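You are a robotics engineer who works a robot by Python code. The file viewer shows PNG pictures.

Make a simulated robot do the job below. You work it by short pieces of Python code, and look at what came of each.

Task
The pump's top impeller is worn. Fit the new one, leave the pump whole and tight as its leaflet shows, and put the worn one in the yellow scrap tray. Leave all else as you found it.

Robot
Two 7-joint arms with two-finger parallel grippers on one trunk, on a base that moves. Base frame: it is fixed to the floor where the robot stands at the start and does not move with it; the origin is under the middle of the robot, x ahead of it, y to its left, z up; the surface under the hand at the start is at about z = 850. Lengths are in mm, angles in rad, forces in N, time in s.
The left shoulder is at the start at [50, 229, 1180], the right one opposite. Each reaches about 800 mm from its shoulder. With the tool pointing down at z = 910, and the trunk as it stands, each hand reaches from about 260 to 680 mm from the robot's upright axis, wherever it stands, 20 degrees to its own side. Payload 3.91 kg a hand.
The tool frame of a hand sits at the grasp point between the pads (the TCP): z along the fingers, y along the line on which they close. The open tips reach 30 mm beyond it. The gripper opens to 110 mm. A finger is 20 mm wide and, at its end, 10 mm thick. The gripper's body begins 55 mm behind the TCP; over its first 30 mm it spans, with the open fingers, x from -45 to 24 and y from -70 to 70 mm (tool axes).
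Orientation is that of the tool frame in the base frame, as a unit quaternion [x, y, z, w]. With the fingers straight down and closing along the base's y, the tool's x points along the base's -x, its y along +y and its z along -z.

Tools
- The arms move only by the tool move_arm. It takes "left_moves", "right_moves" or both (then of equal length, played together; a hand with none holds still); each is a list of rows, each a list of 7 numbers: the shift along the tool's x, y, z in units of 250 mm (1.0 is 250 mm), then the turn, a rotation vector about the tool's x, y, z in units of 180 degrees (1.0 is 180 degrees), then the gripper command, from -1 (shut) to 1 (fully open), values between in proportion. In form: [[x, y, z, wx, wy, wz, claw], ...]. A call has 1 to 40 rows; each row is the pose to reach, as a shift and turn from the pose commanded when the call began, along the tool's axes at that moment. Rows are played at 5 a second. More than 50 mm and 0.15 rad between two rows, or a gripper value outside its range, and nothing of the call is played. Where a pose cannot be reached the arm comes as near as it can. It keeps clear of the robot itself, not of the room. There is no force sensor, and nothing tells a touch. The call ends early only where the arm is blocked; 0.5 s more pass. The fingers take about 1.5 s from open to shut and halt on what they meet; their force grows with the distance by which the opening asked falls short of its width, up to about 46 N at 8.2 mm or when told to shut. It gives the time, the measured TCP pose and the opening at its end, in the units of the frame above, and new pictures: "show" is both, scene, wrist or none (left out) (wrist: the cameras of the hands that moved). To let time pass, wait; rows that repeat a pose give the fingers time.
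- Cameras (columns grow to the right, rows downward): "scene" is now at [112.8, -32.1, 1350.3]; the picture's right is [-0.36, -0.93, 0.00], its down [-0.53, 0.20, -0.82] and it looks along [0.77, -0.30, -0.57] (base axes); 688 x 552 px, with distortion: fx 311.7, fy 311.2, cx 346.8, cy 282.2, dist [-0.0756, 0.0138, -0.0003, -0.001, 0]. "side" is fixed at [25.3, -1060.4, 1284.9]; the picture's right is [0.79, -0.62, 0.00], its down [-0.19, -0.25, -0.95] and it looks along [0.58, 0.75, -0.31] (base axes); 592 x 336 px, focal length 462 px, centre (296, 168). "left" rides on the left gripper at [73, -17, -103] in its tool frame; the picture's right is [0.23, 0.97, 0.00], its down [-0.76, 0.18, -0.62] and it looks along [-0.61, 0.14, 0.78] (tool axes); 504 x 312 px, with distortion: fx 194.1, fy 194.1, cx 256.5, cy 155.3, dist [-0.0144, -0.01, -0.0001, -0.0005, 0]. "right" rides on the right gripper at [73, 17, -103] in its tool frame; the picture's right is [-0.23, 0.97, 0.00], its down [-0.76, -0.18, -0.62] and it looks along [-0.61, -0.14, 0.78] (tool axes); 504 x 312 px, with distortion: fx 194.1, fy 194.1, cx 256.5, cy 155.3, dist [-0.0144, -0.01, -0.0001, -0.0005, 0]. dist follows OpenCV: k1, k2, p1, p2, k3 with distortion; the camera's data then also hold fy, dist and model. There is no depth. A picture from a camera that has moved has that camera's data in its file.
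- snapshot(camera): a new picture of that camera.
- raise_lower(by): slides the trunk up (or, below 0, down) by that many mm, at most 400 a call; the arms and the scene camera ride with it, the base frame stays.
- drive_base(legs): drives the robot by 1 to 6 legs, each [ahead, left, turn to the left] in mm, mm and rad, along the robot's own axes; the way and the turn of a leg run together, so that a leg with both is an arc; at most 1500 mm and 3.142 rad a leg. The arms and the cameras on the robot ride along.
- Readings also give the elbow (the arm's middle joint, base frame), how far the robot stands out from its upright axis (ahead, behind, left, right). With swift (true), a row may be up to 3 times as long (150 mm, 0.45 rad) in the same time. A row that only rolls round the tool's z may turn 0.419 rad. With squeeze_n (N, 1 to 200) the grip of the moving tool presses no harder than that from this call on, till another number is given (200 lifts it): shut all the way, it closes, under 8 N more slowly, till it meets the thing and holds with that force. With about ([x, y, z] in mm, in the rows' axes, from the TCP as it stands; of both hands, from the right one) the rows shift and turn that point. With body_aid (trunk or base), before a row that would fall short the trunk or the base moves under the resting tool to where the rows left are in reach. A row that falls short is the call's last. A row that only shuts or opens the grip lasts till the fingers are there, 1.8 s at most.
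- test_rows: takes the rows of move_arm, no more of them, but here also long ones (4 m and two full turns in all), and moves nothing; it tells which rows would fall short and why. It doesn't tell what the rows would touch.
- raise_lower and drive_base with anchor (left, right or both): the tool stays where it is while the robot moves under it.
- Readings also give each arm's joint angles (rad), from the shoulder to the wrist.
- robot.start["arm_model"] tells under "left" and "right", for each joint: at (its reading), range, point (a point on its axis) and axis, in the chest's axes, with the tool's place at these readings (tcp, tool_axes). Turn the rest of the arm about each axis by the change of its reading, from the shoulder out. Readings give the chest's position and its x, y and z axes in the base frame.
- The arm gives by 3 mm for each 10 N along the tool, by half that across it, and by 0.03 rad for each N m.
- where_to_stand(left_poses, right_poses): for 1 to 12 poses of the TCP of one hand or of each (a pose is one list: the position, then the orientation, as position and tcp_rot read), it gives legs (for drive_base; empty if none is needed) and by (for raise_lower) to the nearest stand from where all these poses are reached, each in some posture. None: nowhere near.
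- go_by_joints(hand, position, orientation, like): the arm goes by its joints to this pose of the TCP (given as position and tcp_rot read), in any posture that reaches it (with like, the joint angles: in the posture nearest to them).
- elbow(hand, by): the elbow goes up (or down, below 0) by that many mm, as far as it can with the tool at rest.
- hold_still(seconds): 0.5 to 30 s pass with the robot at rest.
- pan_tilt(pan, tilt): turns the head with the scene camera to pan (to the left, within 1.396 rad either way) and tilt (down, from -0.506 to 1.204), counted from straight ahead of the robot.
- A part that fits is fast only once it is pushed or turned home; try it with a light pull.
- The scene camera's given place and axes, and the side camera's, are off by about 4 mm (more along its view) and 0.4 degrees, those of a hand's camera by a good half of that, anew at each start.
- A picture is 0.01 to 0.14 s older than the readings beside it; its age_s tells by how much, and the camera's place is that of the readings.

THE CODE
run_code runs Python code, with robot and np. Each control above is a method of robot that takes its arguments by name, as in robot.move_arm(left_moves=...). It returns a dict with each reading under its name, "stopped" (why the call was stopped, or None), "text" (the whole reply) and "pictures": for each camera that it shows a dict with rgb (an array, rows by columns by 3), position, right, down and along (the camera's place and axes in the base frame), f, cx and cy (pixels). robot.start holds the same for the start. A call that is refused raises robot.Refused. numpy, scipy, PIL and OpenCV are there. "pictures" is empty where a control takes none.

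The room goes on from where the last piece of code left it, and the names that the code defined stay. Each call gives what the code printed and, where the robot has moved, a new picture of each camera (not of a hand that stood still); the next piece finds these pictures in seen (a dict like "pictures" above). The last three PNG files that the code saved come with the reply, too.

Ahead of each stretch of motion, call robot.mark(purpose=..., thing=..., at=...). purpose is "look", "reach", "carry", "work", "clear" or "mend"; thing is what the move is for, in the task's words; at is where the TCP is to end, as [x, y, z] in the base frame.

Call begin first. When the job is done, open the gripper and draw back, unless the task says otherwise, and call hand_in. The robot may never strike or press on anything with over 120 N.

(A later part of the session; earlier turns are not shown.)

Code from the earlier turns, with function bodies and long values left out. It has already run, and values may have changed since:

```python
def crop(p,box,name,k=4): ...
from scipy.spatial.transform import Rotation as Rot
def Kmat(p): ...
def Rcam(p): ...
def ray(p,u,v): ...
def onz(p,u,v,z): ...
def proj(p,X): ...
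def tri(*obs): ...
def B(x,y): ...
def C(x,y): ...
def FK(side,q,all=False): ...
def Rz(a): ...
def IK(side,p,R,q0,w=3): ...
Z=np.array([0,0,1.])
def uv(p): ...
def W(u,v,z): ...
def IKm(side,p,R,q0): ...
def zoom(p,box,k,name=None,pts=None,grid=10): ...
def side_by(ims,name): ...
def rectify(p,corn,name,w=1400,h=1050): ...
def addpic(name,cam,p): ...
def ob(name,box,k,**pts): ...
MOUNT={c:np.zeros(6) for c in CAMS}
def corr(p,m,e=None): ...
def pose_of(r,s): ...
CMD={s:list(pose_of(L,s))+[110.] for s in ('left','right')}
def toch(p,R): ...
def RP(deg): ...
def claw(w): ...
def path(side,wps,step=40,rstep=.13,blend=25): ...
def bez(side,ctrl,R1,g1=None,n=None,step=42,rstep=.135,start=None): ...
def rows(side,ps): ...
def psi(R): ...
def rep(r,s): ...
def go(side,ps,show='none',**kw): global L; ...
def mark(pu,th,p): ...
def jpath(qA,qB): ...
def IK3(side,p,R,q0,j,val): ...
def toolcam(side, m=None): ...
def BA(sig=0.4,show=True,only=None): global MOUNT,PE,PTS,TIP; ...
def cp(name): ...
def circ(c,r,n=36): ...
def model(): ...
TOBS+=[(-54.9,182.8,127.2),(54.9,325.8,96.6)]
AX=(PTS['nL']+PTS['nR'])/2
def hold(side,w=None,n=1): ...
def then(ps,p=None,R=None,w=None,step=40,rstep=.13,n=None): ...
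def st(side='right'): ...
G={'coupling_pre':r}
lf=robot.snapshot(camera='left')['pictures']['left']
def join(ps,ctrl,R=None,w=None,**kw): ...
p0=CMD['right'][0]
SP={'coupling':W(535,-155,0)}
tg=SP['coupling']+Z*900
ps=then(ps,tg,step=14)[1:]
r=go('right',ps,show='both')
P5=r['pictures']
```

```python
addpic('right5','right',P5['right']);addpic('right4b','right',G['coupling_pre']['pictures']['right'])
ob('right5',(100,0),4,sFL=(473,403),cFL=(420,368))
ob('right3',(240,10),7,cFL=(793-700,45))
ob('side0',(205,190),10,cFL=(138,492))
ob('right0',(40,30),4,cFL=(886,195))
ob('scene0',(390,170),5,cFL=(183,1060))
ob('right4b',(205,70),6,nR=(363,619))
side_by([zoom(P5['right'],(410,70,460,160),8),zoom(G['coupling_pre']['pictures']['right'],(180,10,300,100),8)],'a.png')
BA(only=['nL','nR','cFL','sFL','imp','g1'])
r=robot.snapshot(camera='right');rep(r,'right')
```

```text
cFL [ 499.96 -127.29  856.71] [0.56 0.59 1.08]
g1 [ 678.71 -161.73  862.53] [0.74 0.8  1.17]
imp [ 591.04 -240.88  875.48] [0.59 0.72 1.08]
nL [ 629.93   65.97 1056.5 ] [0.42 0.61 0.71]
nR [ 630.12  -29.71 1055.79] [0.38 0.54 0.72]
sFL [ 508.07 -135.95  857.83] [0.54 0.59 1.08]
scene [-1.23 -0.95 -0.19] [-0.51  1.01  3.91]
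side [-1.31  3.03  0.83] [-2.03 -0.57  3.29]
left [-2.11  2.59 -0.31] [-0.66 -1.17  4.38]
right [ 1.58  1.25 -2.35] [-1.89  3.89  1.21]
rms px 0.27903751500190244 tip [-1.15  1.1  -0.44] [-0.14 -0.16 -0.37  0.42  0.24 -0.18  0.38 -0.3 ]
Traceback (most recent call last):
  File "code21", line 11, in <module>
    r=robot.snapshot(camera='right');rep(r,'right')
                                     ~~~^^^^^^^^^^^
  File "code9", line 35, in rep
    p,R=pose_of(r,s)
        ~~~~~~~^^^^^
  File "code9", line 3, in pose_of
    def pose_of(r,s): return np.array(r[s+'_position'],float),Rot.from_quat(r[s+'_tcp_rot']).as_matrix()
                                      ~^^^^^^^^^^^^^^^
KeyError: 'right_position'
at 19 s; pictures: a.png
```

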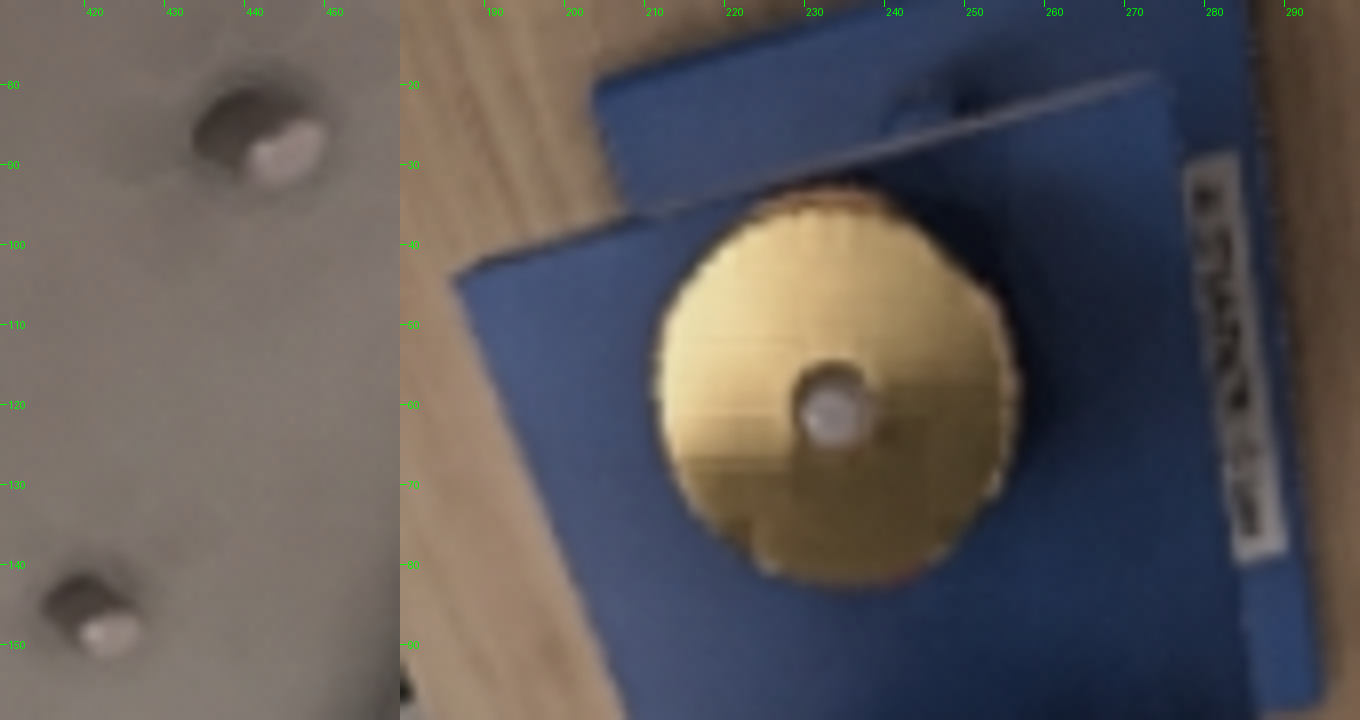

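```python
def est(r):
    p,R=pose_of(r,'right');c=r['pictures']['right'];Rc=Rcam(c).T@Rcam(toolcam('right'))
    Rm=Rot.from_matrix([R,Rc]).mean().as_matrix()
    return (p+c['position']-Rm@np.array([73,17,-103.]))/2,Rm
def turn(ps,p,a0,a1,w=None,n=None,rstep=7.4):
    """position goes to p (array or list of poses) while psi runs a0->a1"""
    a=ps[-1];n=n or int(np.ceil(abs(a1-a0)/rstep));w=a[2] if w is None else w
    for j in range(1,n+1):
        t=j/n;ps.append([a[0]+(p-a[0])*t,RP(a0+(a1-a0)*t),a[2]+(w-a[2])*t])
    return ps
def spin(seg,a0,a1):
    n=len(seg)
    for j,x in enumerate(seg): x[1]=RP(a0+(a1-a0)*(j+1)/n)
    return seg
tg=SP['coupling']+Z*887.5
r=go('right',then(st(),tg,step=6.5)[1:],show='wrist');G['coupling_down']=r;print(uv(est(r)[0]))
mark("clear","coupling",tg+Z*40)
r=go('right',hold('right',36),show='wrist');G['coupling_rel']=r;print(uv(est(r)[0]))
side_by([zoom(G[k]['pictures']['right'],(205,70,310,190),6) for k in('coupling_down','coupling_rel')],'a.png')
NR=PTS['nR']*[1,1,0];NL=PTS['nL']*[1,1,0]
ps=then(st(),tg+Z*40,step=20)
ps+=spin(bez('right',[tg+Z*230,NR+Z*1170,NR+Z*1095],None,42,n=25,start=ps[-1]),-90,-285)
print(len(ps),robot.test_rows(right_moves=rows('right',ps[1:]))['text'])
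for x in ps[::2]: print(uv(x[0]),uv(x[0]+x[1]@[73,17,-103]))
```

```text
right t 19.7 uvz [ 534.99 -153.56  890.1 ] cmd [ 535.  -155.   887.5] err [-0.01  1.44  2.6 ] rot err mrad [ 0.    0.   -2.01] w 20.9 q [1.785, 0.848, -2.194, 1.986, -1.627, 1.094, -0.466] stopped None
[ 534.97 -153.49  890.55]
right t 20.5 uvz [ 536.27 -155.08  888.2 ] cmd [ 535.  -155.   887.5] err [ 1.27 -0.08  0.7 ] rot err mrad [-0.55 -4.44 -2.01] w 35.4 q [1.784, 0.848, -2.194, 1.984, -1.63, 1.091, -0.464] stopped None
[ 535.79 -154.65  888.18]
28 right hand would fall short: row 26, 27 (row 26: joint 7 at its end (1 is at the shoulder); short by 1.0 mm and 0.524 rad; another posture of the arm reaches the last pose; with body_aid the robot looks for a place from which the rows are in reach)
[ 535.  -155.   887.5] [552.  -82.  990.5]
[ 535.  -155.   927.5] [ 552.   -82.  1030.5]
[ 535.56 -154.27  952.22] [ 571.56  -88.53 1055.22]
[ 537.3  -151.97  976.79] [ 589.66  -98.34 1079.79]
[ 540.34 -147.96 1001.01] [ 605.19 -110.38 1104.01]
[ 544.79 -142.1  1024.63] [ 617.36 -123.35 1127.63]
[ 550.74 -134.27 1047.32] [ 625.68 -135.72 1150.32]
[ 558.27 -124.35 1068.68] [ 630.06 -145.9  1171.68]
[ 567.43 -112.29 1088.23] [ 630.78 -152.35 1191.23]
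[ 578.25  -98.03 1105.27] [ 628.49 -153.65 1208.27]
[ 590.75  -81.57 1118.81] [ 624.18 -148.66 1221.81]
[ 604.82  -63.04 1126.95] [ 618.98 -136.64 1229.95]
[ 619.54  -43.65 1125.12] [ 613.39 -118.35 1228.12]
[ 629.12  -31.03 1107.22] [ 603.1  -101.33 1210.22]
at 21 s; pictures: scene, right, left, side, a.png
```

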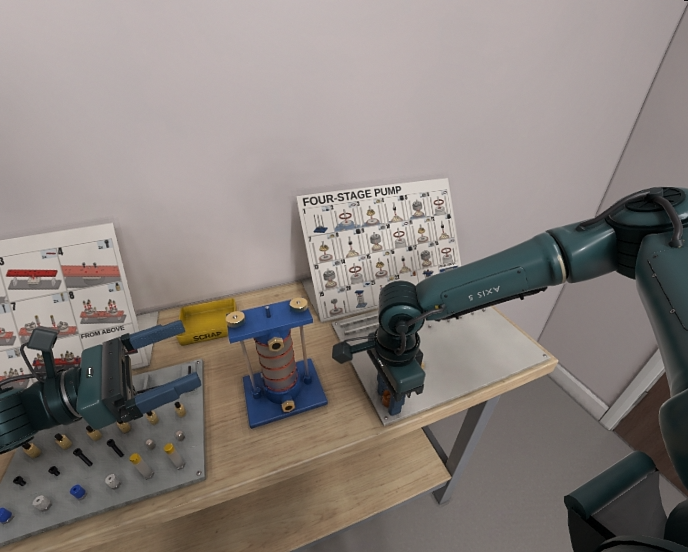

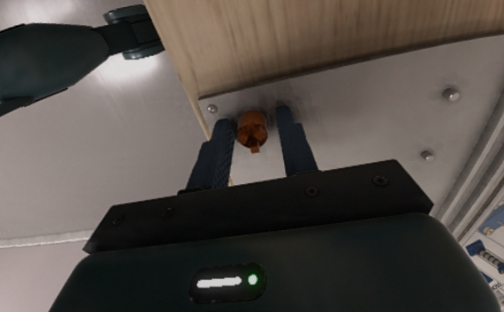

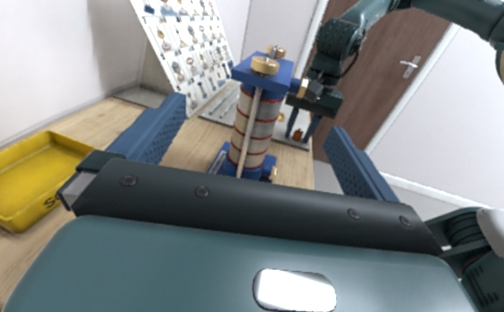

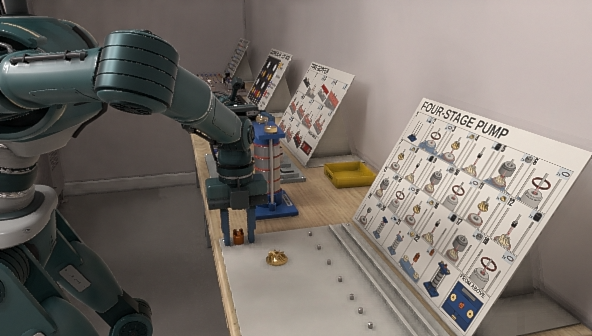

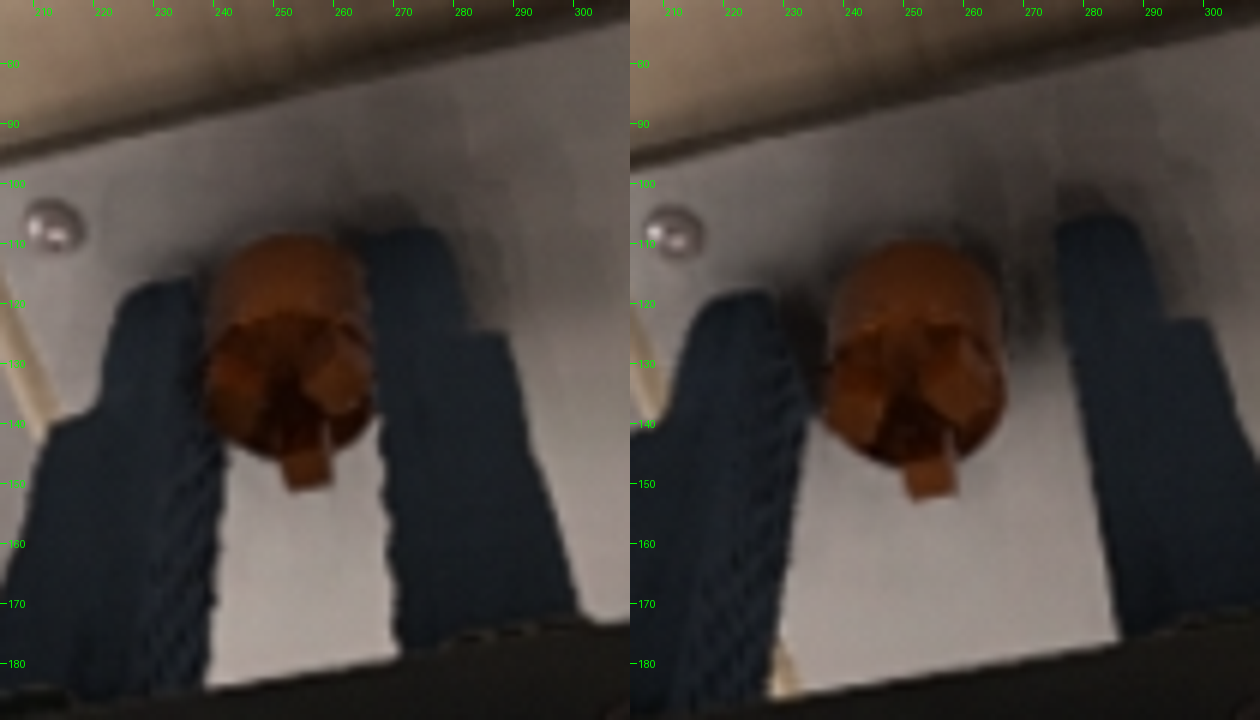

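```python
def rows(side,ps):
    p0,R0,_=CMD[side];out=[];prev=np.zeros(3)
    for p,R,g in ps:
        rv=Rot.from_matrix(R0.T@R).as_rotvec();a=np.linalg.norm(rv)
        ax=rv/a if a>1e-7 else (prev/np.linalg.norm(prev) if np.linalg.norm(prev)>1e-7 else Z)
        rv=min([rv+2*np.pi*k*ax for k in(-2,-1,0,1,2)],key=lambda x:np.linalg.norm(x-prev));prev=rv
        out.append([float(x) for x in np.r_[R0.T@(p-p0)/250,rv/np.pi,claw(g)]])
    return out
t=robot.test_rows(right_moves=rows('right',ps[1:]))['text'];print(t)
if 'every row' in t:
    mark("reach","right thumb nut",ps[-1][0])
    r=go('right',ps[1:],show='both');P6=r['pictures'];print(uv(est(r)[0]));print(r['text'])
    zoom(P6['right'],(170,0,350,190),6,'a.png')
```

```text
every row is in reach
right t 26.5 uvz [ 631.07  -30.08 1095.4 ] cmd [ 630.12  -29.71 1095.  ] err [ 0.95 -0.36  0.4 ] rot err mrad [-3.2   5.46 -0.12] w 41.7 q [2.232, 0.307, -2.22, 1.477, -0.878, 1.3, 2.688] stopped None
[ 630.72  -30.22 1095.41]
clock: 26.5
left_position: [626.3, -81.2, 1025.6]
left_tcp_rot: [0.449, -0.545, 0.45, 0.547]
left_grip_width: 110.2
left_joint angles: [1.33, 0.984, -1.752, 1.754, 0.3, 0.642, -2.178]
left_elbow: [546.7, 361.1, 1129.8]
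right_position: [570.9, -270.6, 1095.4]
right_tcp_rot: [-0.441, 0.897, 0.001, -0.003]
right_grip_width: 41.7
right_joint angles: [2.232, 0.307, -2.22, 1.477, -0.878, 1.3, 2.688]
right_elbow: [301.8, -385.0, 1354.5]
right joints allow a turn about the tool's z of: [0.524, -5.76]
trunk travel left (down, up): [-400.0, 103.0]
robot x, y, heading: [152.0, 14.0, -0.399]
stands out: [557.0, 295.0, 543.0, 380.0]
chest position: [149.3, 12.6, 1181.3]
chest axes: [[0.9216, -0.3881, 0.0], [0.3881, 0.9216, 0.0], [0.0, 0.0, 1.0]]
head pan, tilt: [-0.367, 0.6]
at 27 s; pictures: scene, right, left, side, a.png
```

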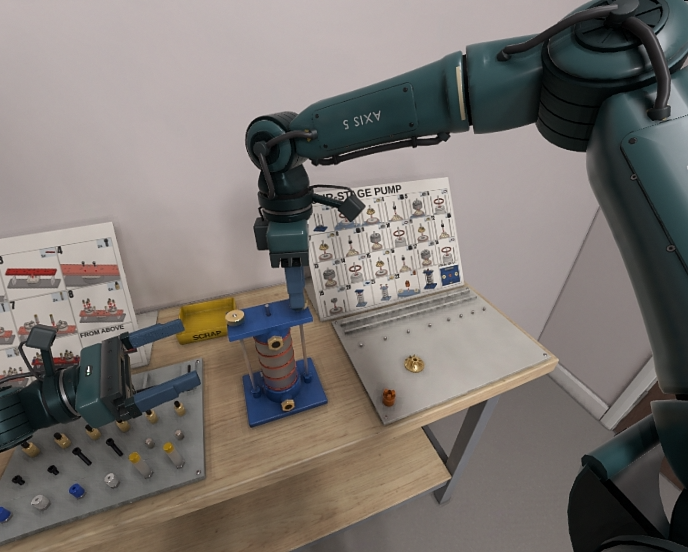

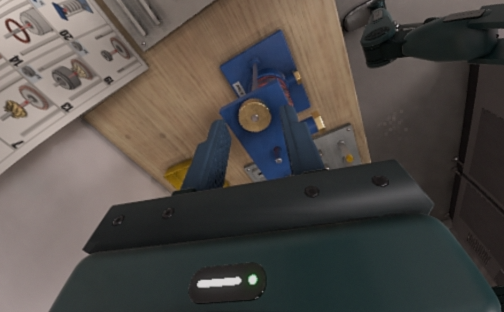

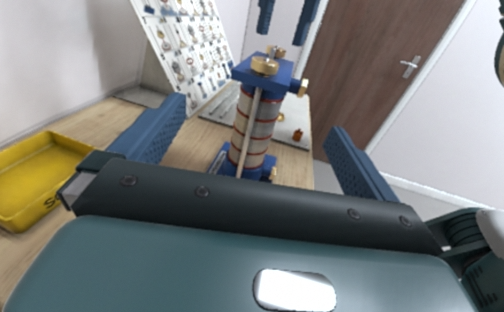

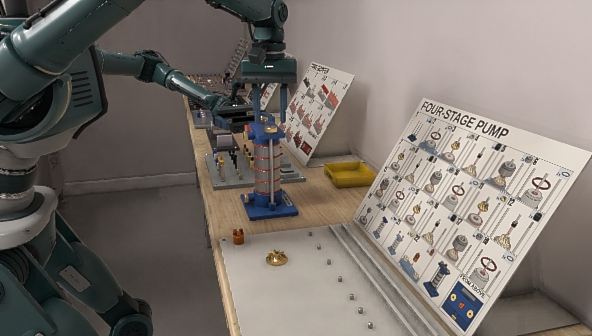

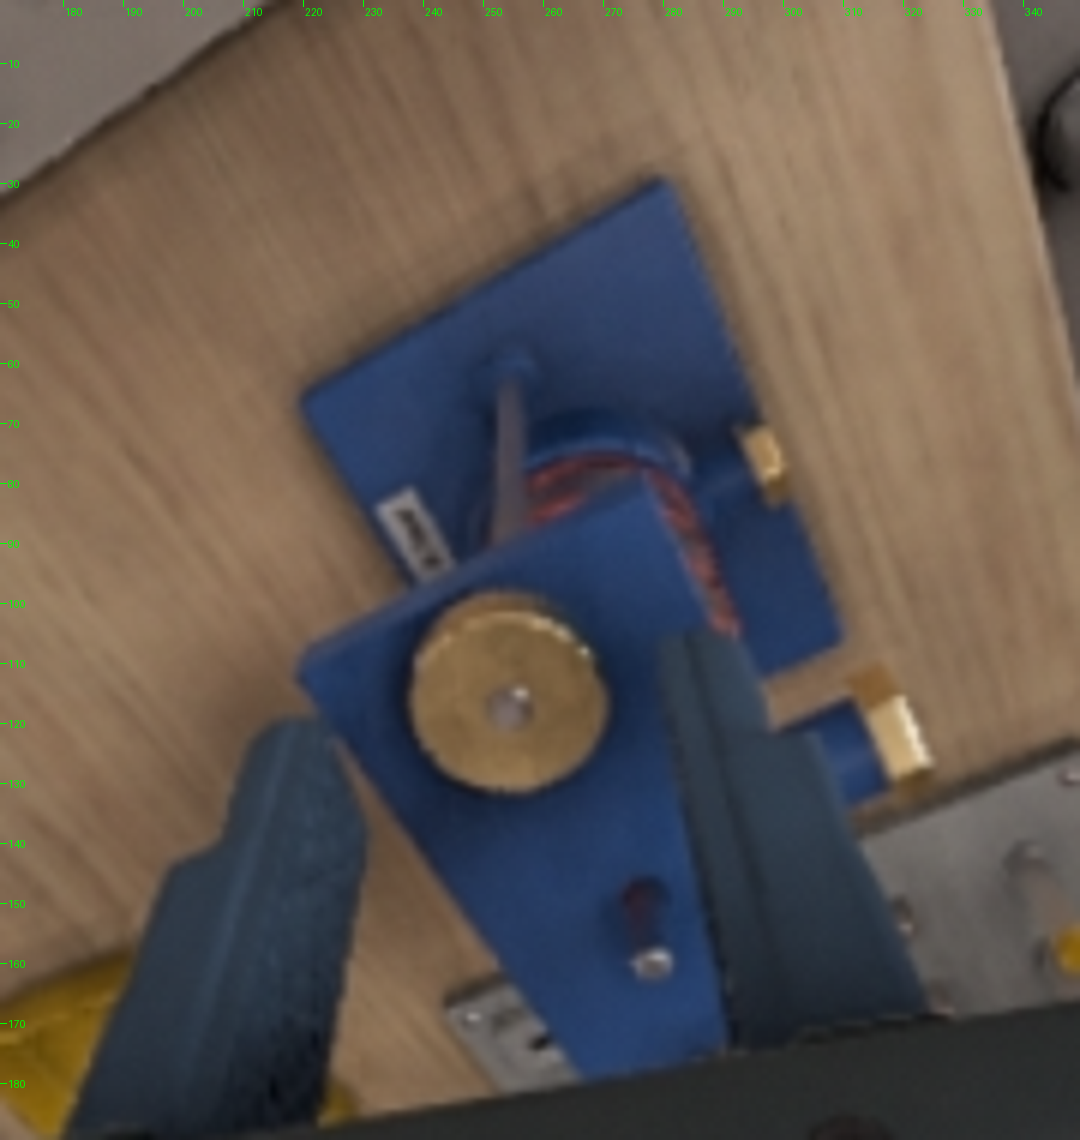

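```python
addpic('right6','right',P6['right']);addpic('left5','left',P5['left']);addpic('scene5','scene',P5['scene'])
ob('right6',(170,0),6,nR=(512,708),sh=(652,964),hBR=(299,676),hFR=(648,489),bBR=(301,405),bFR=(664,182),bFL=(843,640))
ob('right4b',(180,10),8,nL=(833-400,413),hFL=(454-400,281),hBL=(1160-400,80),bFL=(594-400,95),bBR=(1323-400,705))
ob('right5',(410,70),8,g1=(286,153),g2=(109,633))
ob('left5',(240,30),10,sh=(1042-700,178),nR=(1080-700,163),nL=(970-700,288),hBR=(872-700,210),hFR=(1240-700,318),hFL=(1197-700,562))
BA(only=['nL','nR','cFL','sh','imp','hFL','hFR','hBL','hBR'])
for k in PE: print(k,uv(PE[k][:3]),uv(PE[k][3:])*1000)
side_by([zoom(P5['scene'],(220,285,320,345),10)],'a.png')
```

```text
cFL [ 500.44 -126.82  858.07] [0.54 0.49 1.02]
hBL [ 659.63   79.91 1040.85] [0.4  0.46 0.69]
hBR [ 658.71  -43.13 1041.78] [0.42 0.43 0.68]
hFL [ 601.44   79.78 1041.23] [0.35 0.41 0.6 ]
hFR [ 601.54  -43.31 1041.51] [0.35 0.37 0.64]
imp [ 591.39 -240.18  877.02] [0.54 0.64 1.  ]
nL [ 630.35   65.97 1056.4 ] [0.34 0.41 0.6 ]
nR [ 630.09  -29.61 1056.32] [0.33 0.36 0.62]
sh [ 630.48   17.79 1060.41] [0.51 0.68 0.69]
scene [-1.19 -0.63  0.99] [0.93 0.24 2.72]
side [-1.4   1.51  4.75] [-2.53 -0.64  2.09]
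left [-1.61  2.54  0.6 ] [-0.61 -2.59  2.84]
right [ 1.69  1.12 -1.89] [-2.64  3.76  0.5 ]
rms px 0.29610548159682143 tip [-1.4   1.01 -0.3 ] [-0.16 -0.18 -0.47  0.46  0.14 -0.22  0.4  -0.25]
scene0 [-0.21 -0.25 -0.28] [-0.59 -0.06 -0.45]
right0 [-0.02  0.06  0.34] [-0.32 -0.38 -0.87]
left0 [-0.77  0.06  0.04] [-0.95  0.29  0.49]
side0 [-0.02  0.06 -0.06] [-0.16  0.25 -0.  ]
scene1 [0.11 0.06 0.2 ] [ 0.71 -0.32  0.1 ]
left1 [ 0.16 -0.33 -0.03] [ 0.02 -0.07 -0.48]
right1 [0.85 0.21 0.47] [ 0.54 -2.59 -0.71]
right3 [ 0.03  0.73 -0.05] [ 1.94 -1.52  1.46]
right4 [ 0.36 -0.25  0.32] [-0.45 -0.45  0.91]
left4 [ 0.06 -0.03  0.  ] [ 0.29 -0.53 -0.26]
right5 [-0.72 -0.26 -1.15] [0.48 2.24 0.4 ]
right4b [-0.28 -0.01 -0.2 ] [ 0.07  0.22 -0.56]
right6 [-0.07 -0.15  0.31] [-0.3   0.18 -0.28]
left5 [-0.2   0.1  -0.22] [ 0.55 -0.   -0.43]
scene5 [ 0. -0. -0.] [-0.  0.  0.]
at 27 s; pictures: a.png
```

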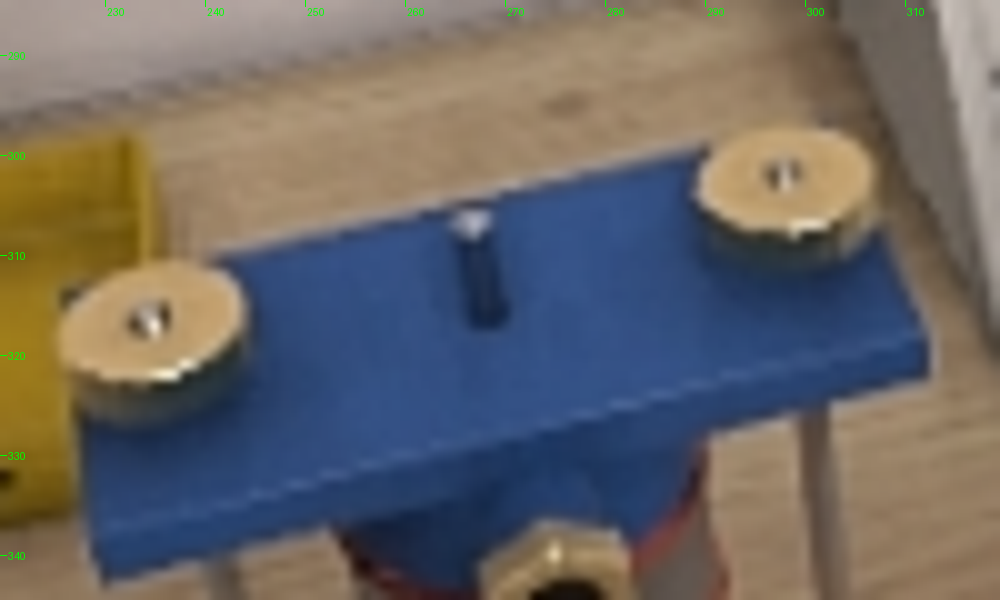

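```python
def intool(u,v,z): return onz(toolcam('right',MOUNT['right']),u,v,z)
print(intool(170+512/6-.5,708/6-.5,1095.4-1056.3))
NR=PTS['nR']*[1,1,0];NL=PTS['nL']*[1,1,0];AX=(NR+NL)/2
tg=NR+W(-.4,.3,1074.8)
mark("reach","right thumb nut",tg)
r=go('right',then(st(),tg,step=10.5)[1:],show='wrist');G['nR_pre']=r;print(uv(est(r)[0]))
mark("work","right thumb nut",tg)
ps=hold('right',0);ps=turn(ps,tg,-285,-265,n=3)
r=go('right',ps,show='both');G['nR_t1']=r;print(uv(est(r)[0]))
side_by([zoom(G[k]['pictures']['right'],(195,20,335,190),5) for k in('nR_pre','nR_t1')],'a.png')
side_by([zoom(p,(220,280,340,435),6) for p in(P6['scene'],r['pictures']['scene'])],'b.png')
```

```text
[-0.77  0.78 39.1 ]
right t 27.3 uvz [ 632.04  -28.26 1075.6 ] cmd [ 629.69  -29.31 1074.8 ] err [2.35 1.05 0.8 ] rot err mrad [-3.01  2.63  1.67] w 41.7 q [2.203, 0.304, -2.234, 1.494, -0.899, 1.257, 2.7] stopped None
[ 630.85  -28.33 1075.43]
right t 28.9 uvz [ 630.61  -28.97 1075.4 ] cmd [ 629.69  -29.31 1074.8 ] err [0.91 0.35 0.6 ] rot err mrad [ 0.    0.   -6.06] w 24.8 q [2.171, 0.332, -2.176, 1.501, -0.955, 1.286, 2.388] stopped None
[ 629.95  -28.19 1076.02]
at 29 s; pictures: scene, right, side, a.png, b.png
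```

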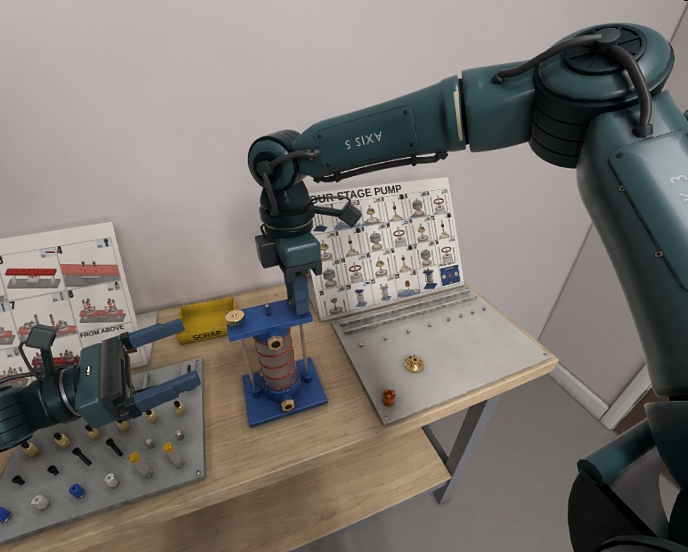

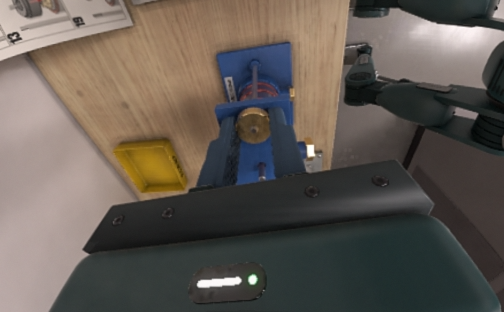

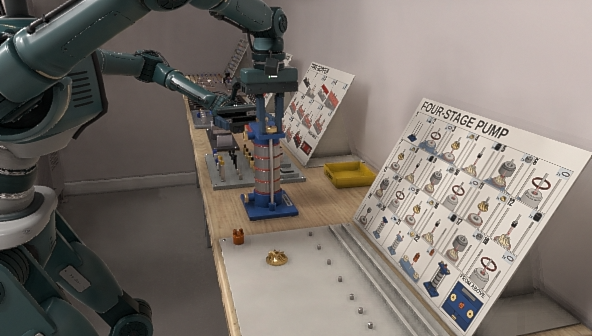

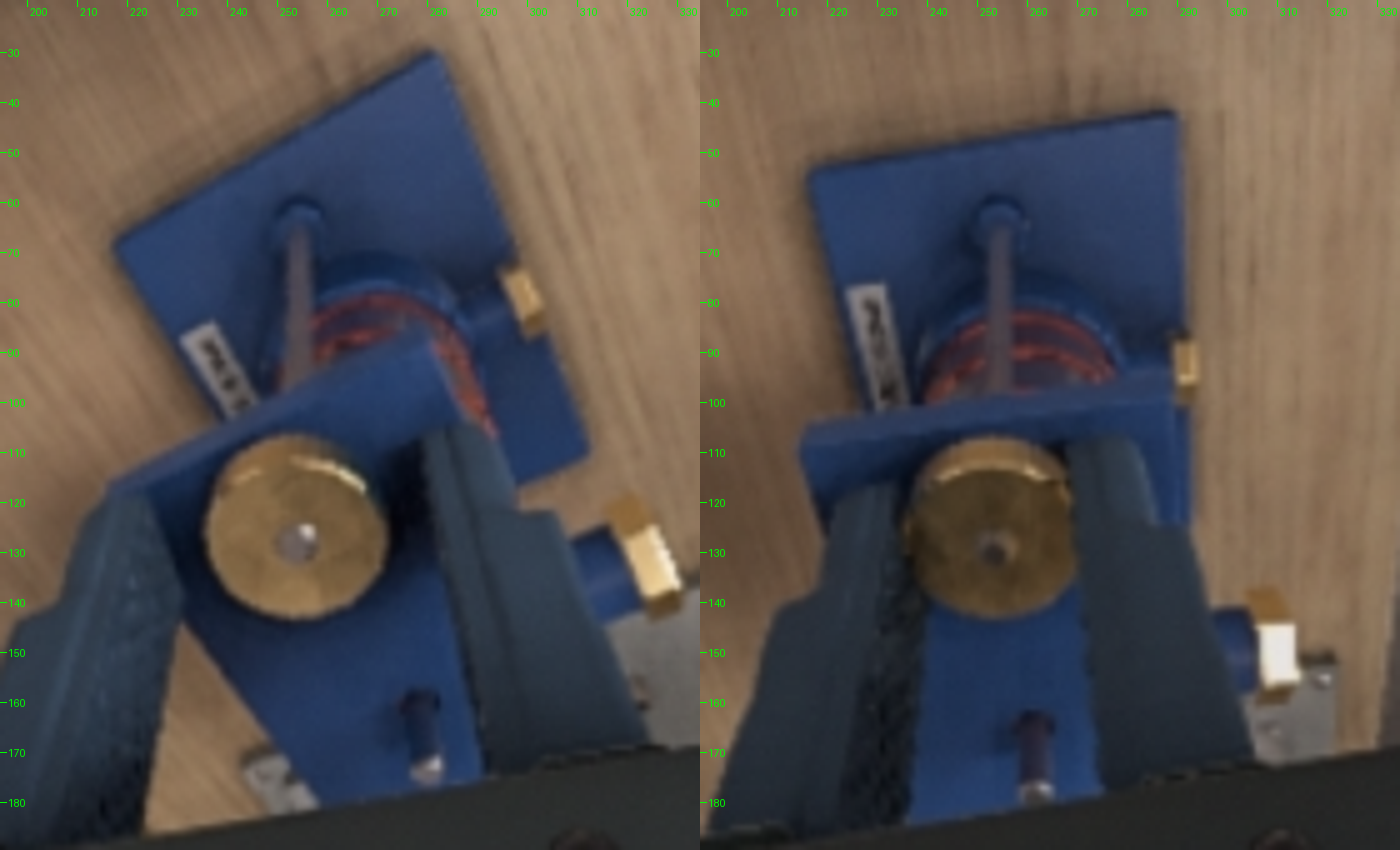

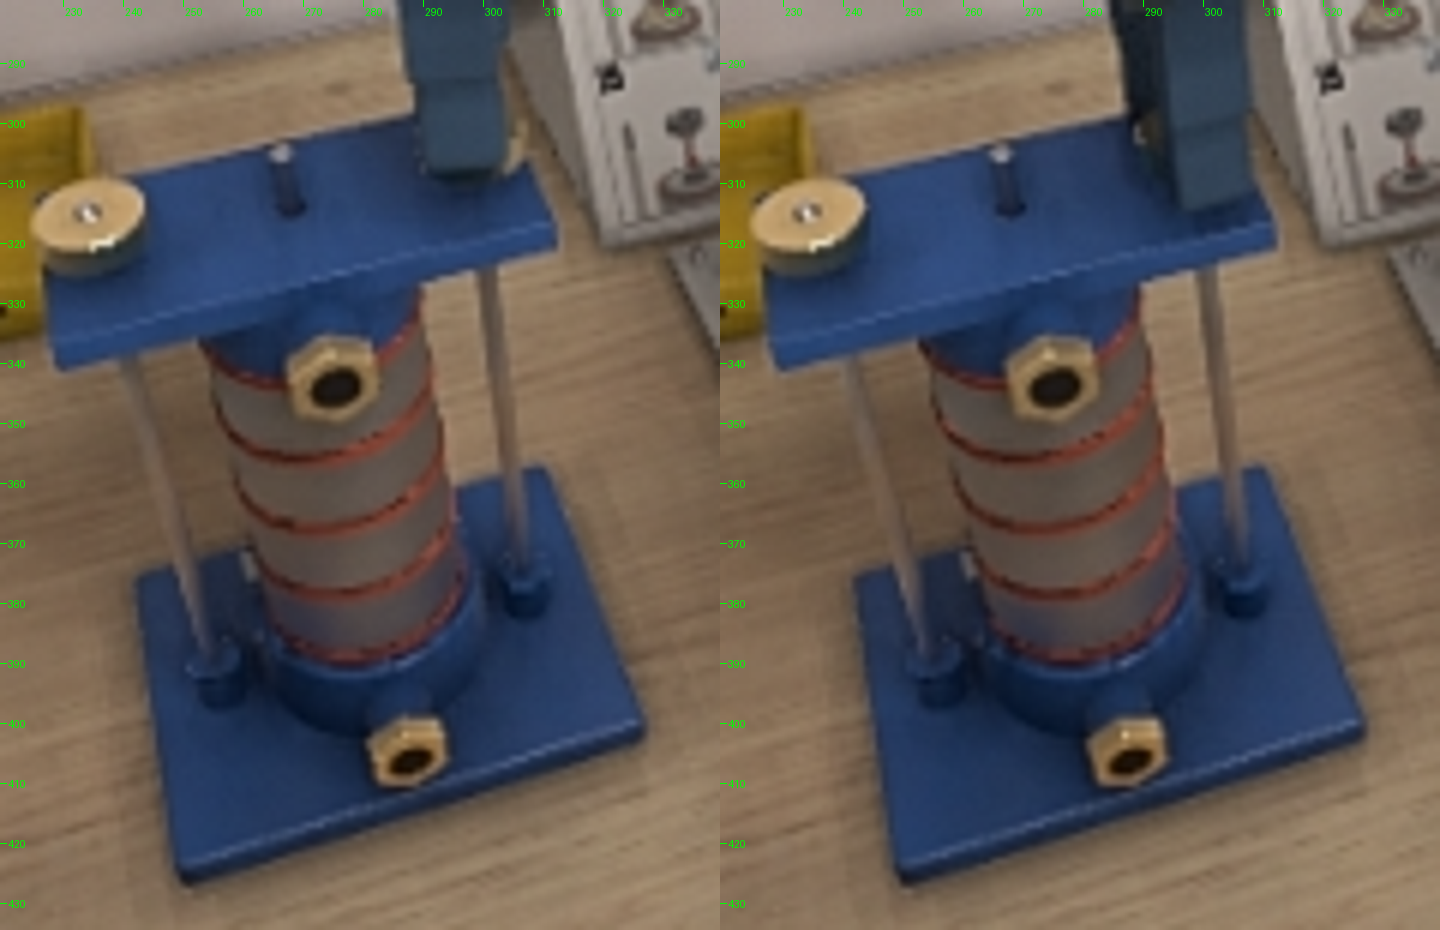

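```python
ps=turn(st(),CMD['right'][0],-265,35,rstep=20)[1:]
print(robot.test_rows(right_moves=rows('right',ps))['text'])
r=go('right',ps,show='both');G['nR_t2']=r;print(uv(est(r)[0]))
lf=robot.snapshot(camera='left')['pictures']['left']
side_by([zoom(G[k]['pictures']['right'],(220,90,290,160),10) for k in('nR_t1','nR_t2')],'a.png')
side_by([zoom(p,(245,20,305,80),11) for p in(P5['left'],lf)],'b.png')
```

```text
every row is in reach
right t 32.4 uvz [ 631.38  -29.51 1076.6 ] cmd [ 629.69  -29.31 1074.8 ] err [ 1.68 -0.2   1.8 ] rot err mrad [ 0.96 -1.75  4.57] w 24.0 q [1.822, 0.452, -1.649, 1.499, -1.347, 1.616, -2.719] stopped None
[ 630.15  -29.02 1076.76]
at 32 s; pictures: scene, right, left, side, a.png, b.png
```

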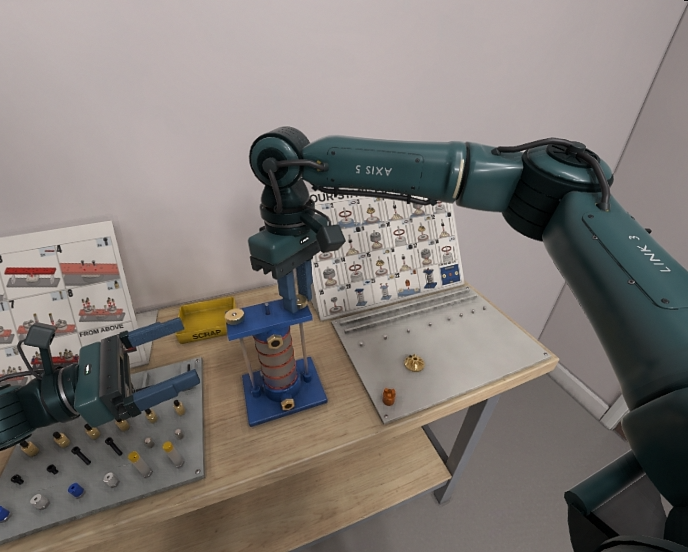

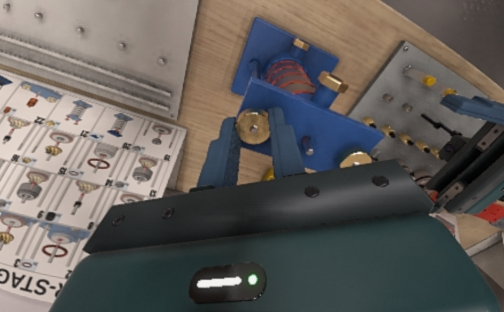

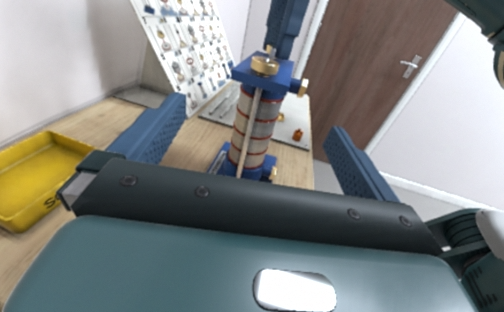

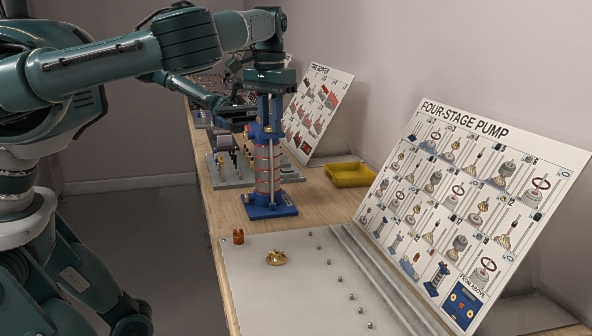

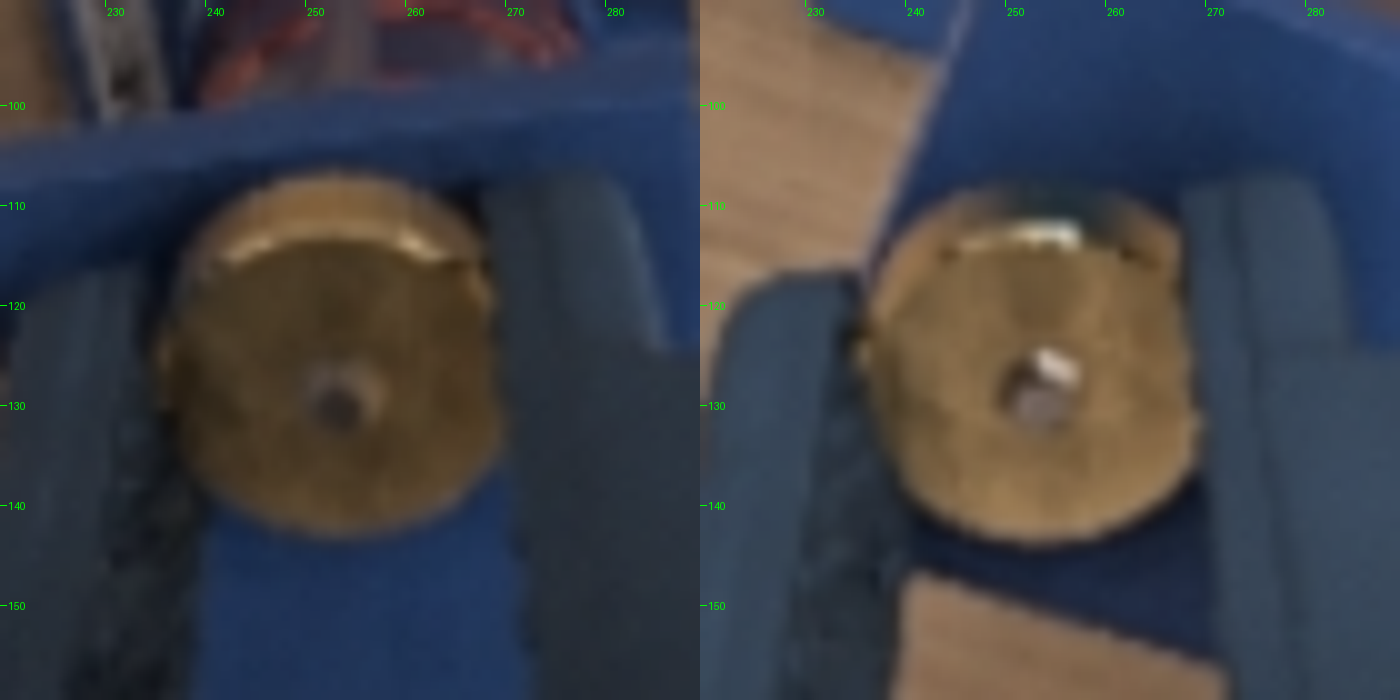

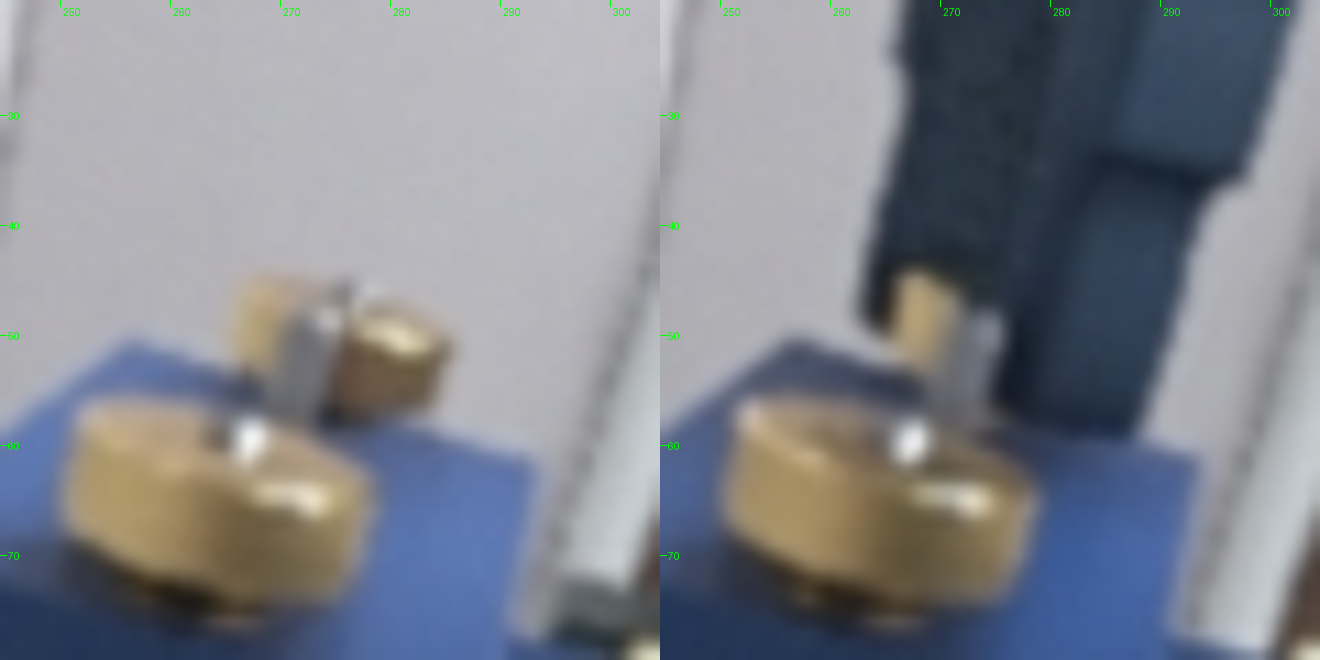

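```python
tg=CMD['right'][0]+Z*5
r=go('right',then(st(),tg,step=2.5)[1:],show='both');G['nR_p1']=r;print(uv(est(r)[0]))
lf=robot.snapshot(camera='left')['pictures']['left']
side_by([zoom(G[k]['pictures']['right'],(220,90,290,160),10) for k in('nR_t2','nR_p1')],'a.png')
side_by([zoom(p,(245,20,305,80),11) for p in(P5['left'],lf)],'b.png')
```

```text
right t 33.0 uvz [ 631.34  -29.42 1076.6 ] cmd [ 629.69  -29.31 1079.8 ] err [ 1.64 -0.11 -3.2 ] rot err mrad [0.   0.   4.57] w 24.0 q [1.824, 0.452, -1.649, 1.501, -1.347, 1.618, -2.716] stopped None
[ 630.06  -28.98 1076.76]
at 33 s; pictures: scene, left, side, a.png, b.png
```

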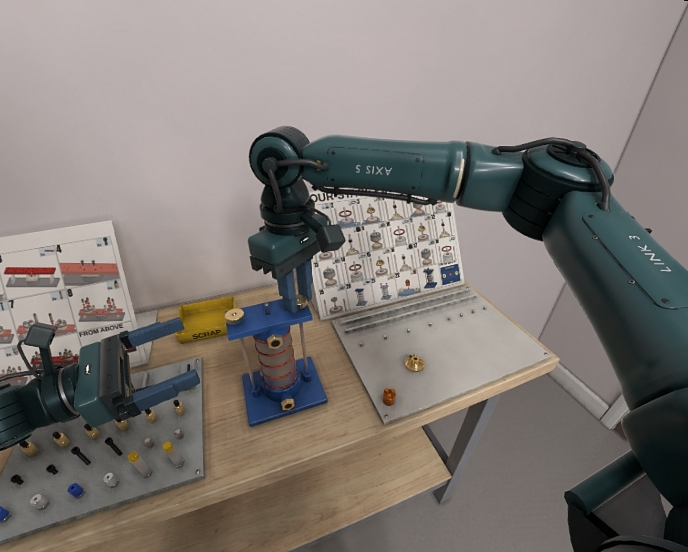

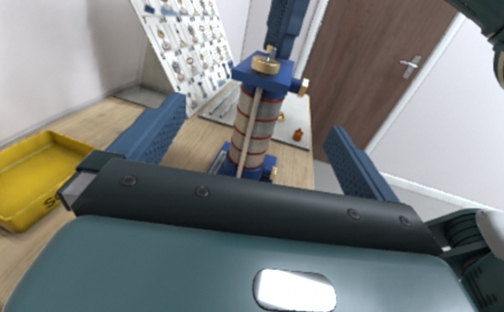

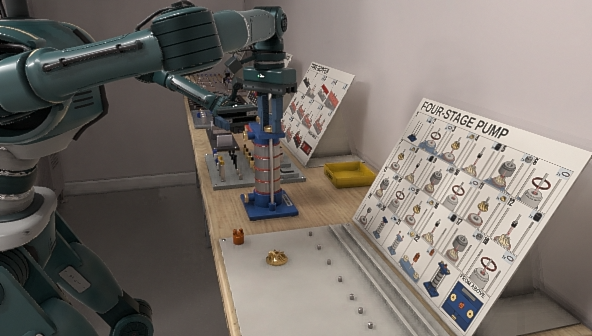

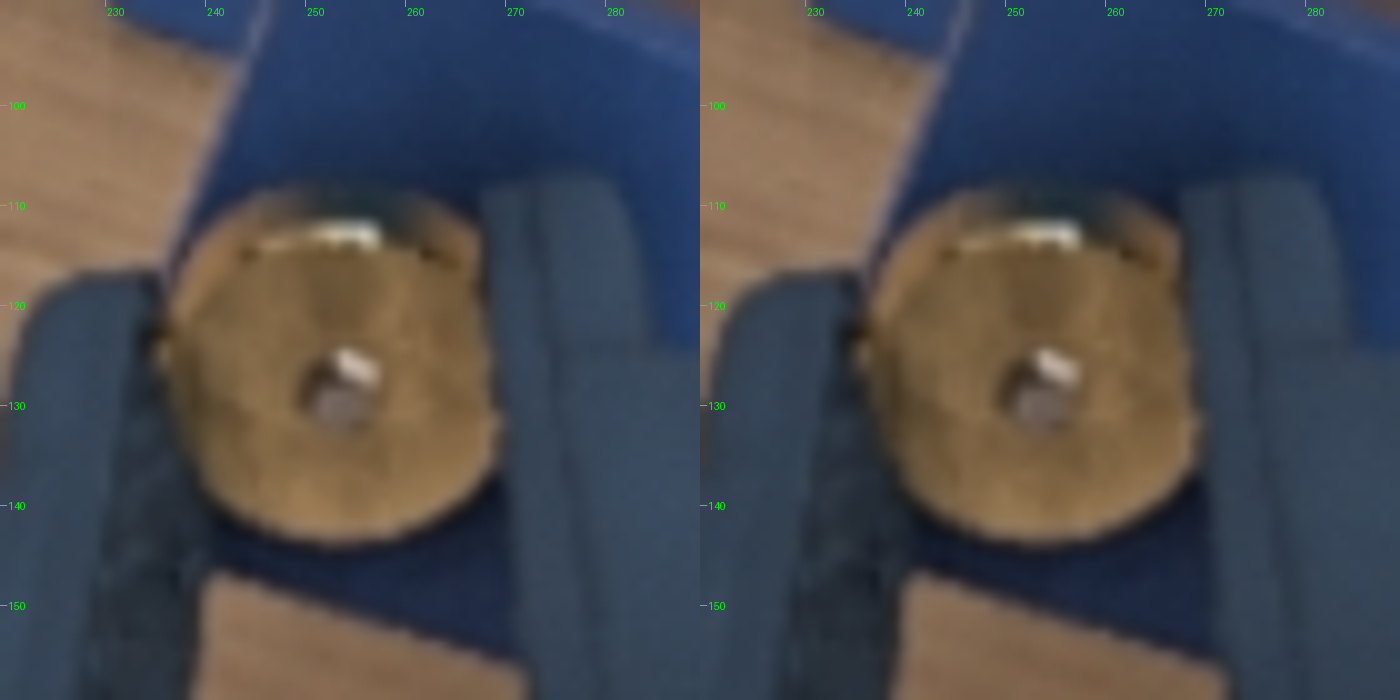

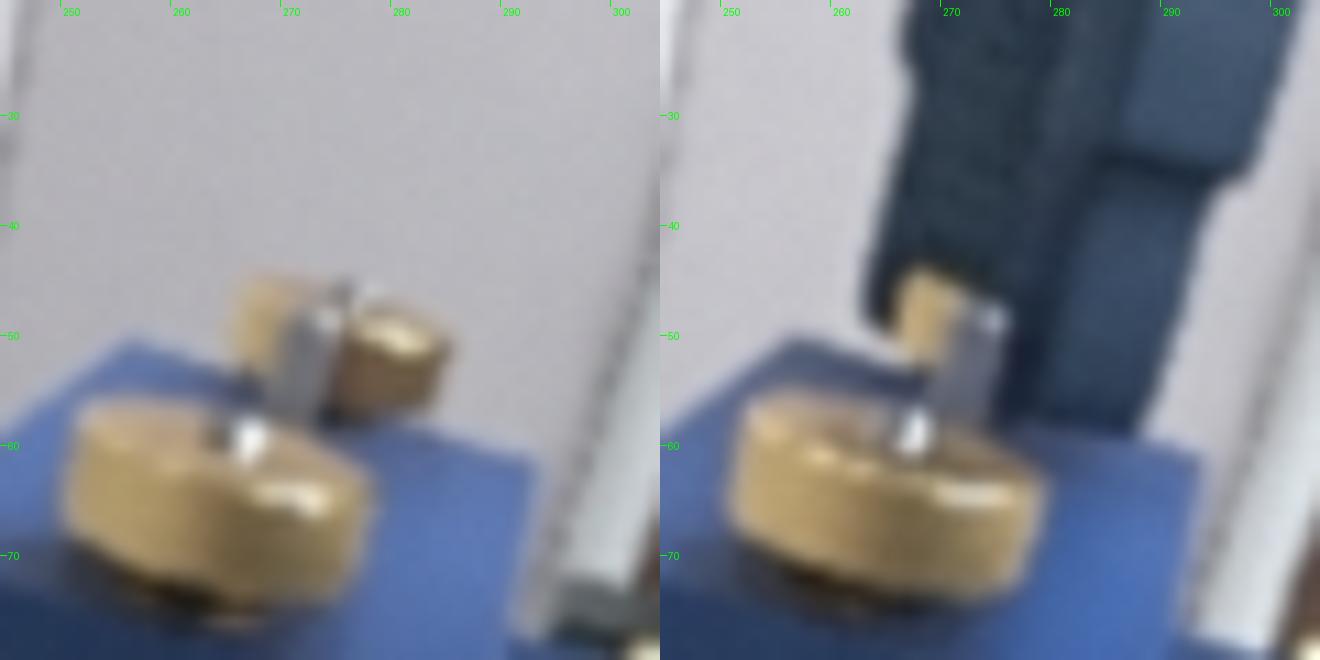

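```python
def stroke(xy,z,a_from,a0,a1,dz,wopen=38,show='wrist',rewind=True,**kw):
    ps=st()
    if rewind:
        ps=then(ps,w=wopen);s=np.sign(a0-a_from)
        ps=turn(ps,xy+Z*z,a_from,a_from+8*s,n=1);ps=turn(ps,xy+Z*z,a_from+8*s,a0,rstep=22.5)
    ps=then(ps,w=0);s=np.sign(a1-a0)
    ps=turn(ps,xy+Z*(z+dz),a0,a0+8*s,n=1);ps=turn(ps,xy+Z*(z+dz),a0+8*s,a1,rstep=22.5)
    r=go('right',ps[1:],show=show,**kw);print('est',uv(est(r)[0]));return r
xyR=NR+W(-.3,.1,0)
mark("work","right thumb nut",xyR+Z*1080)
r=stroke(xyR,1075.5,35,-285,35,4.5);G['nR_s2']=r
side_by([zoom(G[k]['pictures']['right'],(220,90,290,160),10) for k in('nR_p1','nR_s2')],'a.png')
```

```text
right t 40.9 uvz [ 631.43  -29.38 1077.  ] cmd [ 629.79  -29.51 1080.  ] err [ 1.64  0.13 -3.  ] rot err mrad [ 0.96 -1.75  2.58] w 24.0 q [1.812, 0.454, -1.639, 1.504, -1.36, 1.621, -2.712] stopped None
est [ 630.86  -29.48 1076.98]
at 42 s; pictures: scene, left, side, a.png
```

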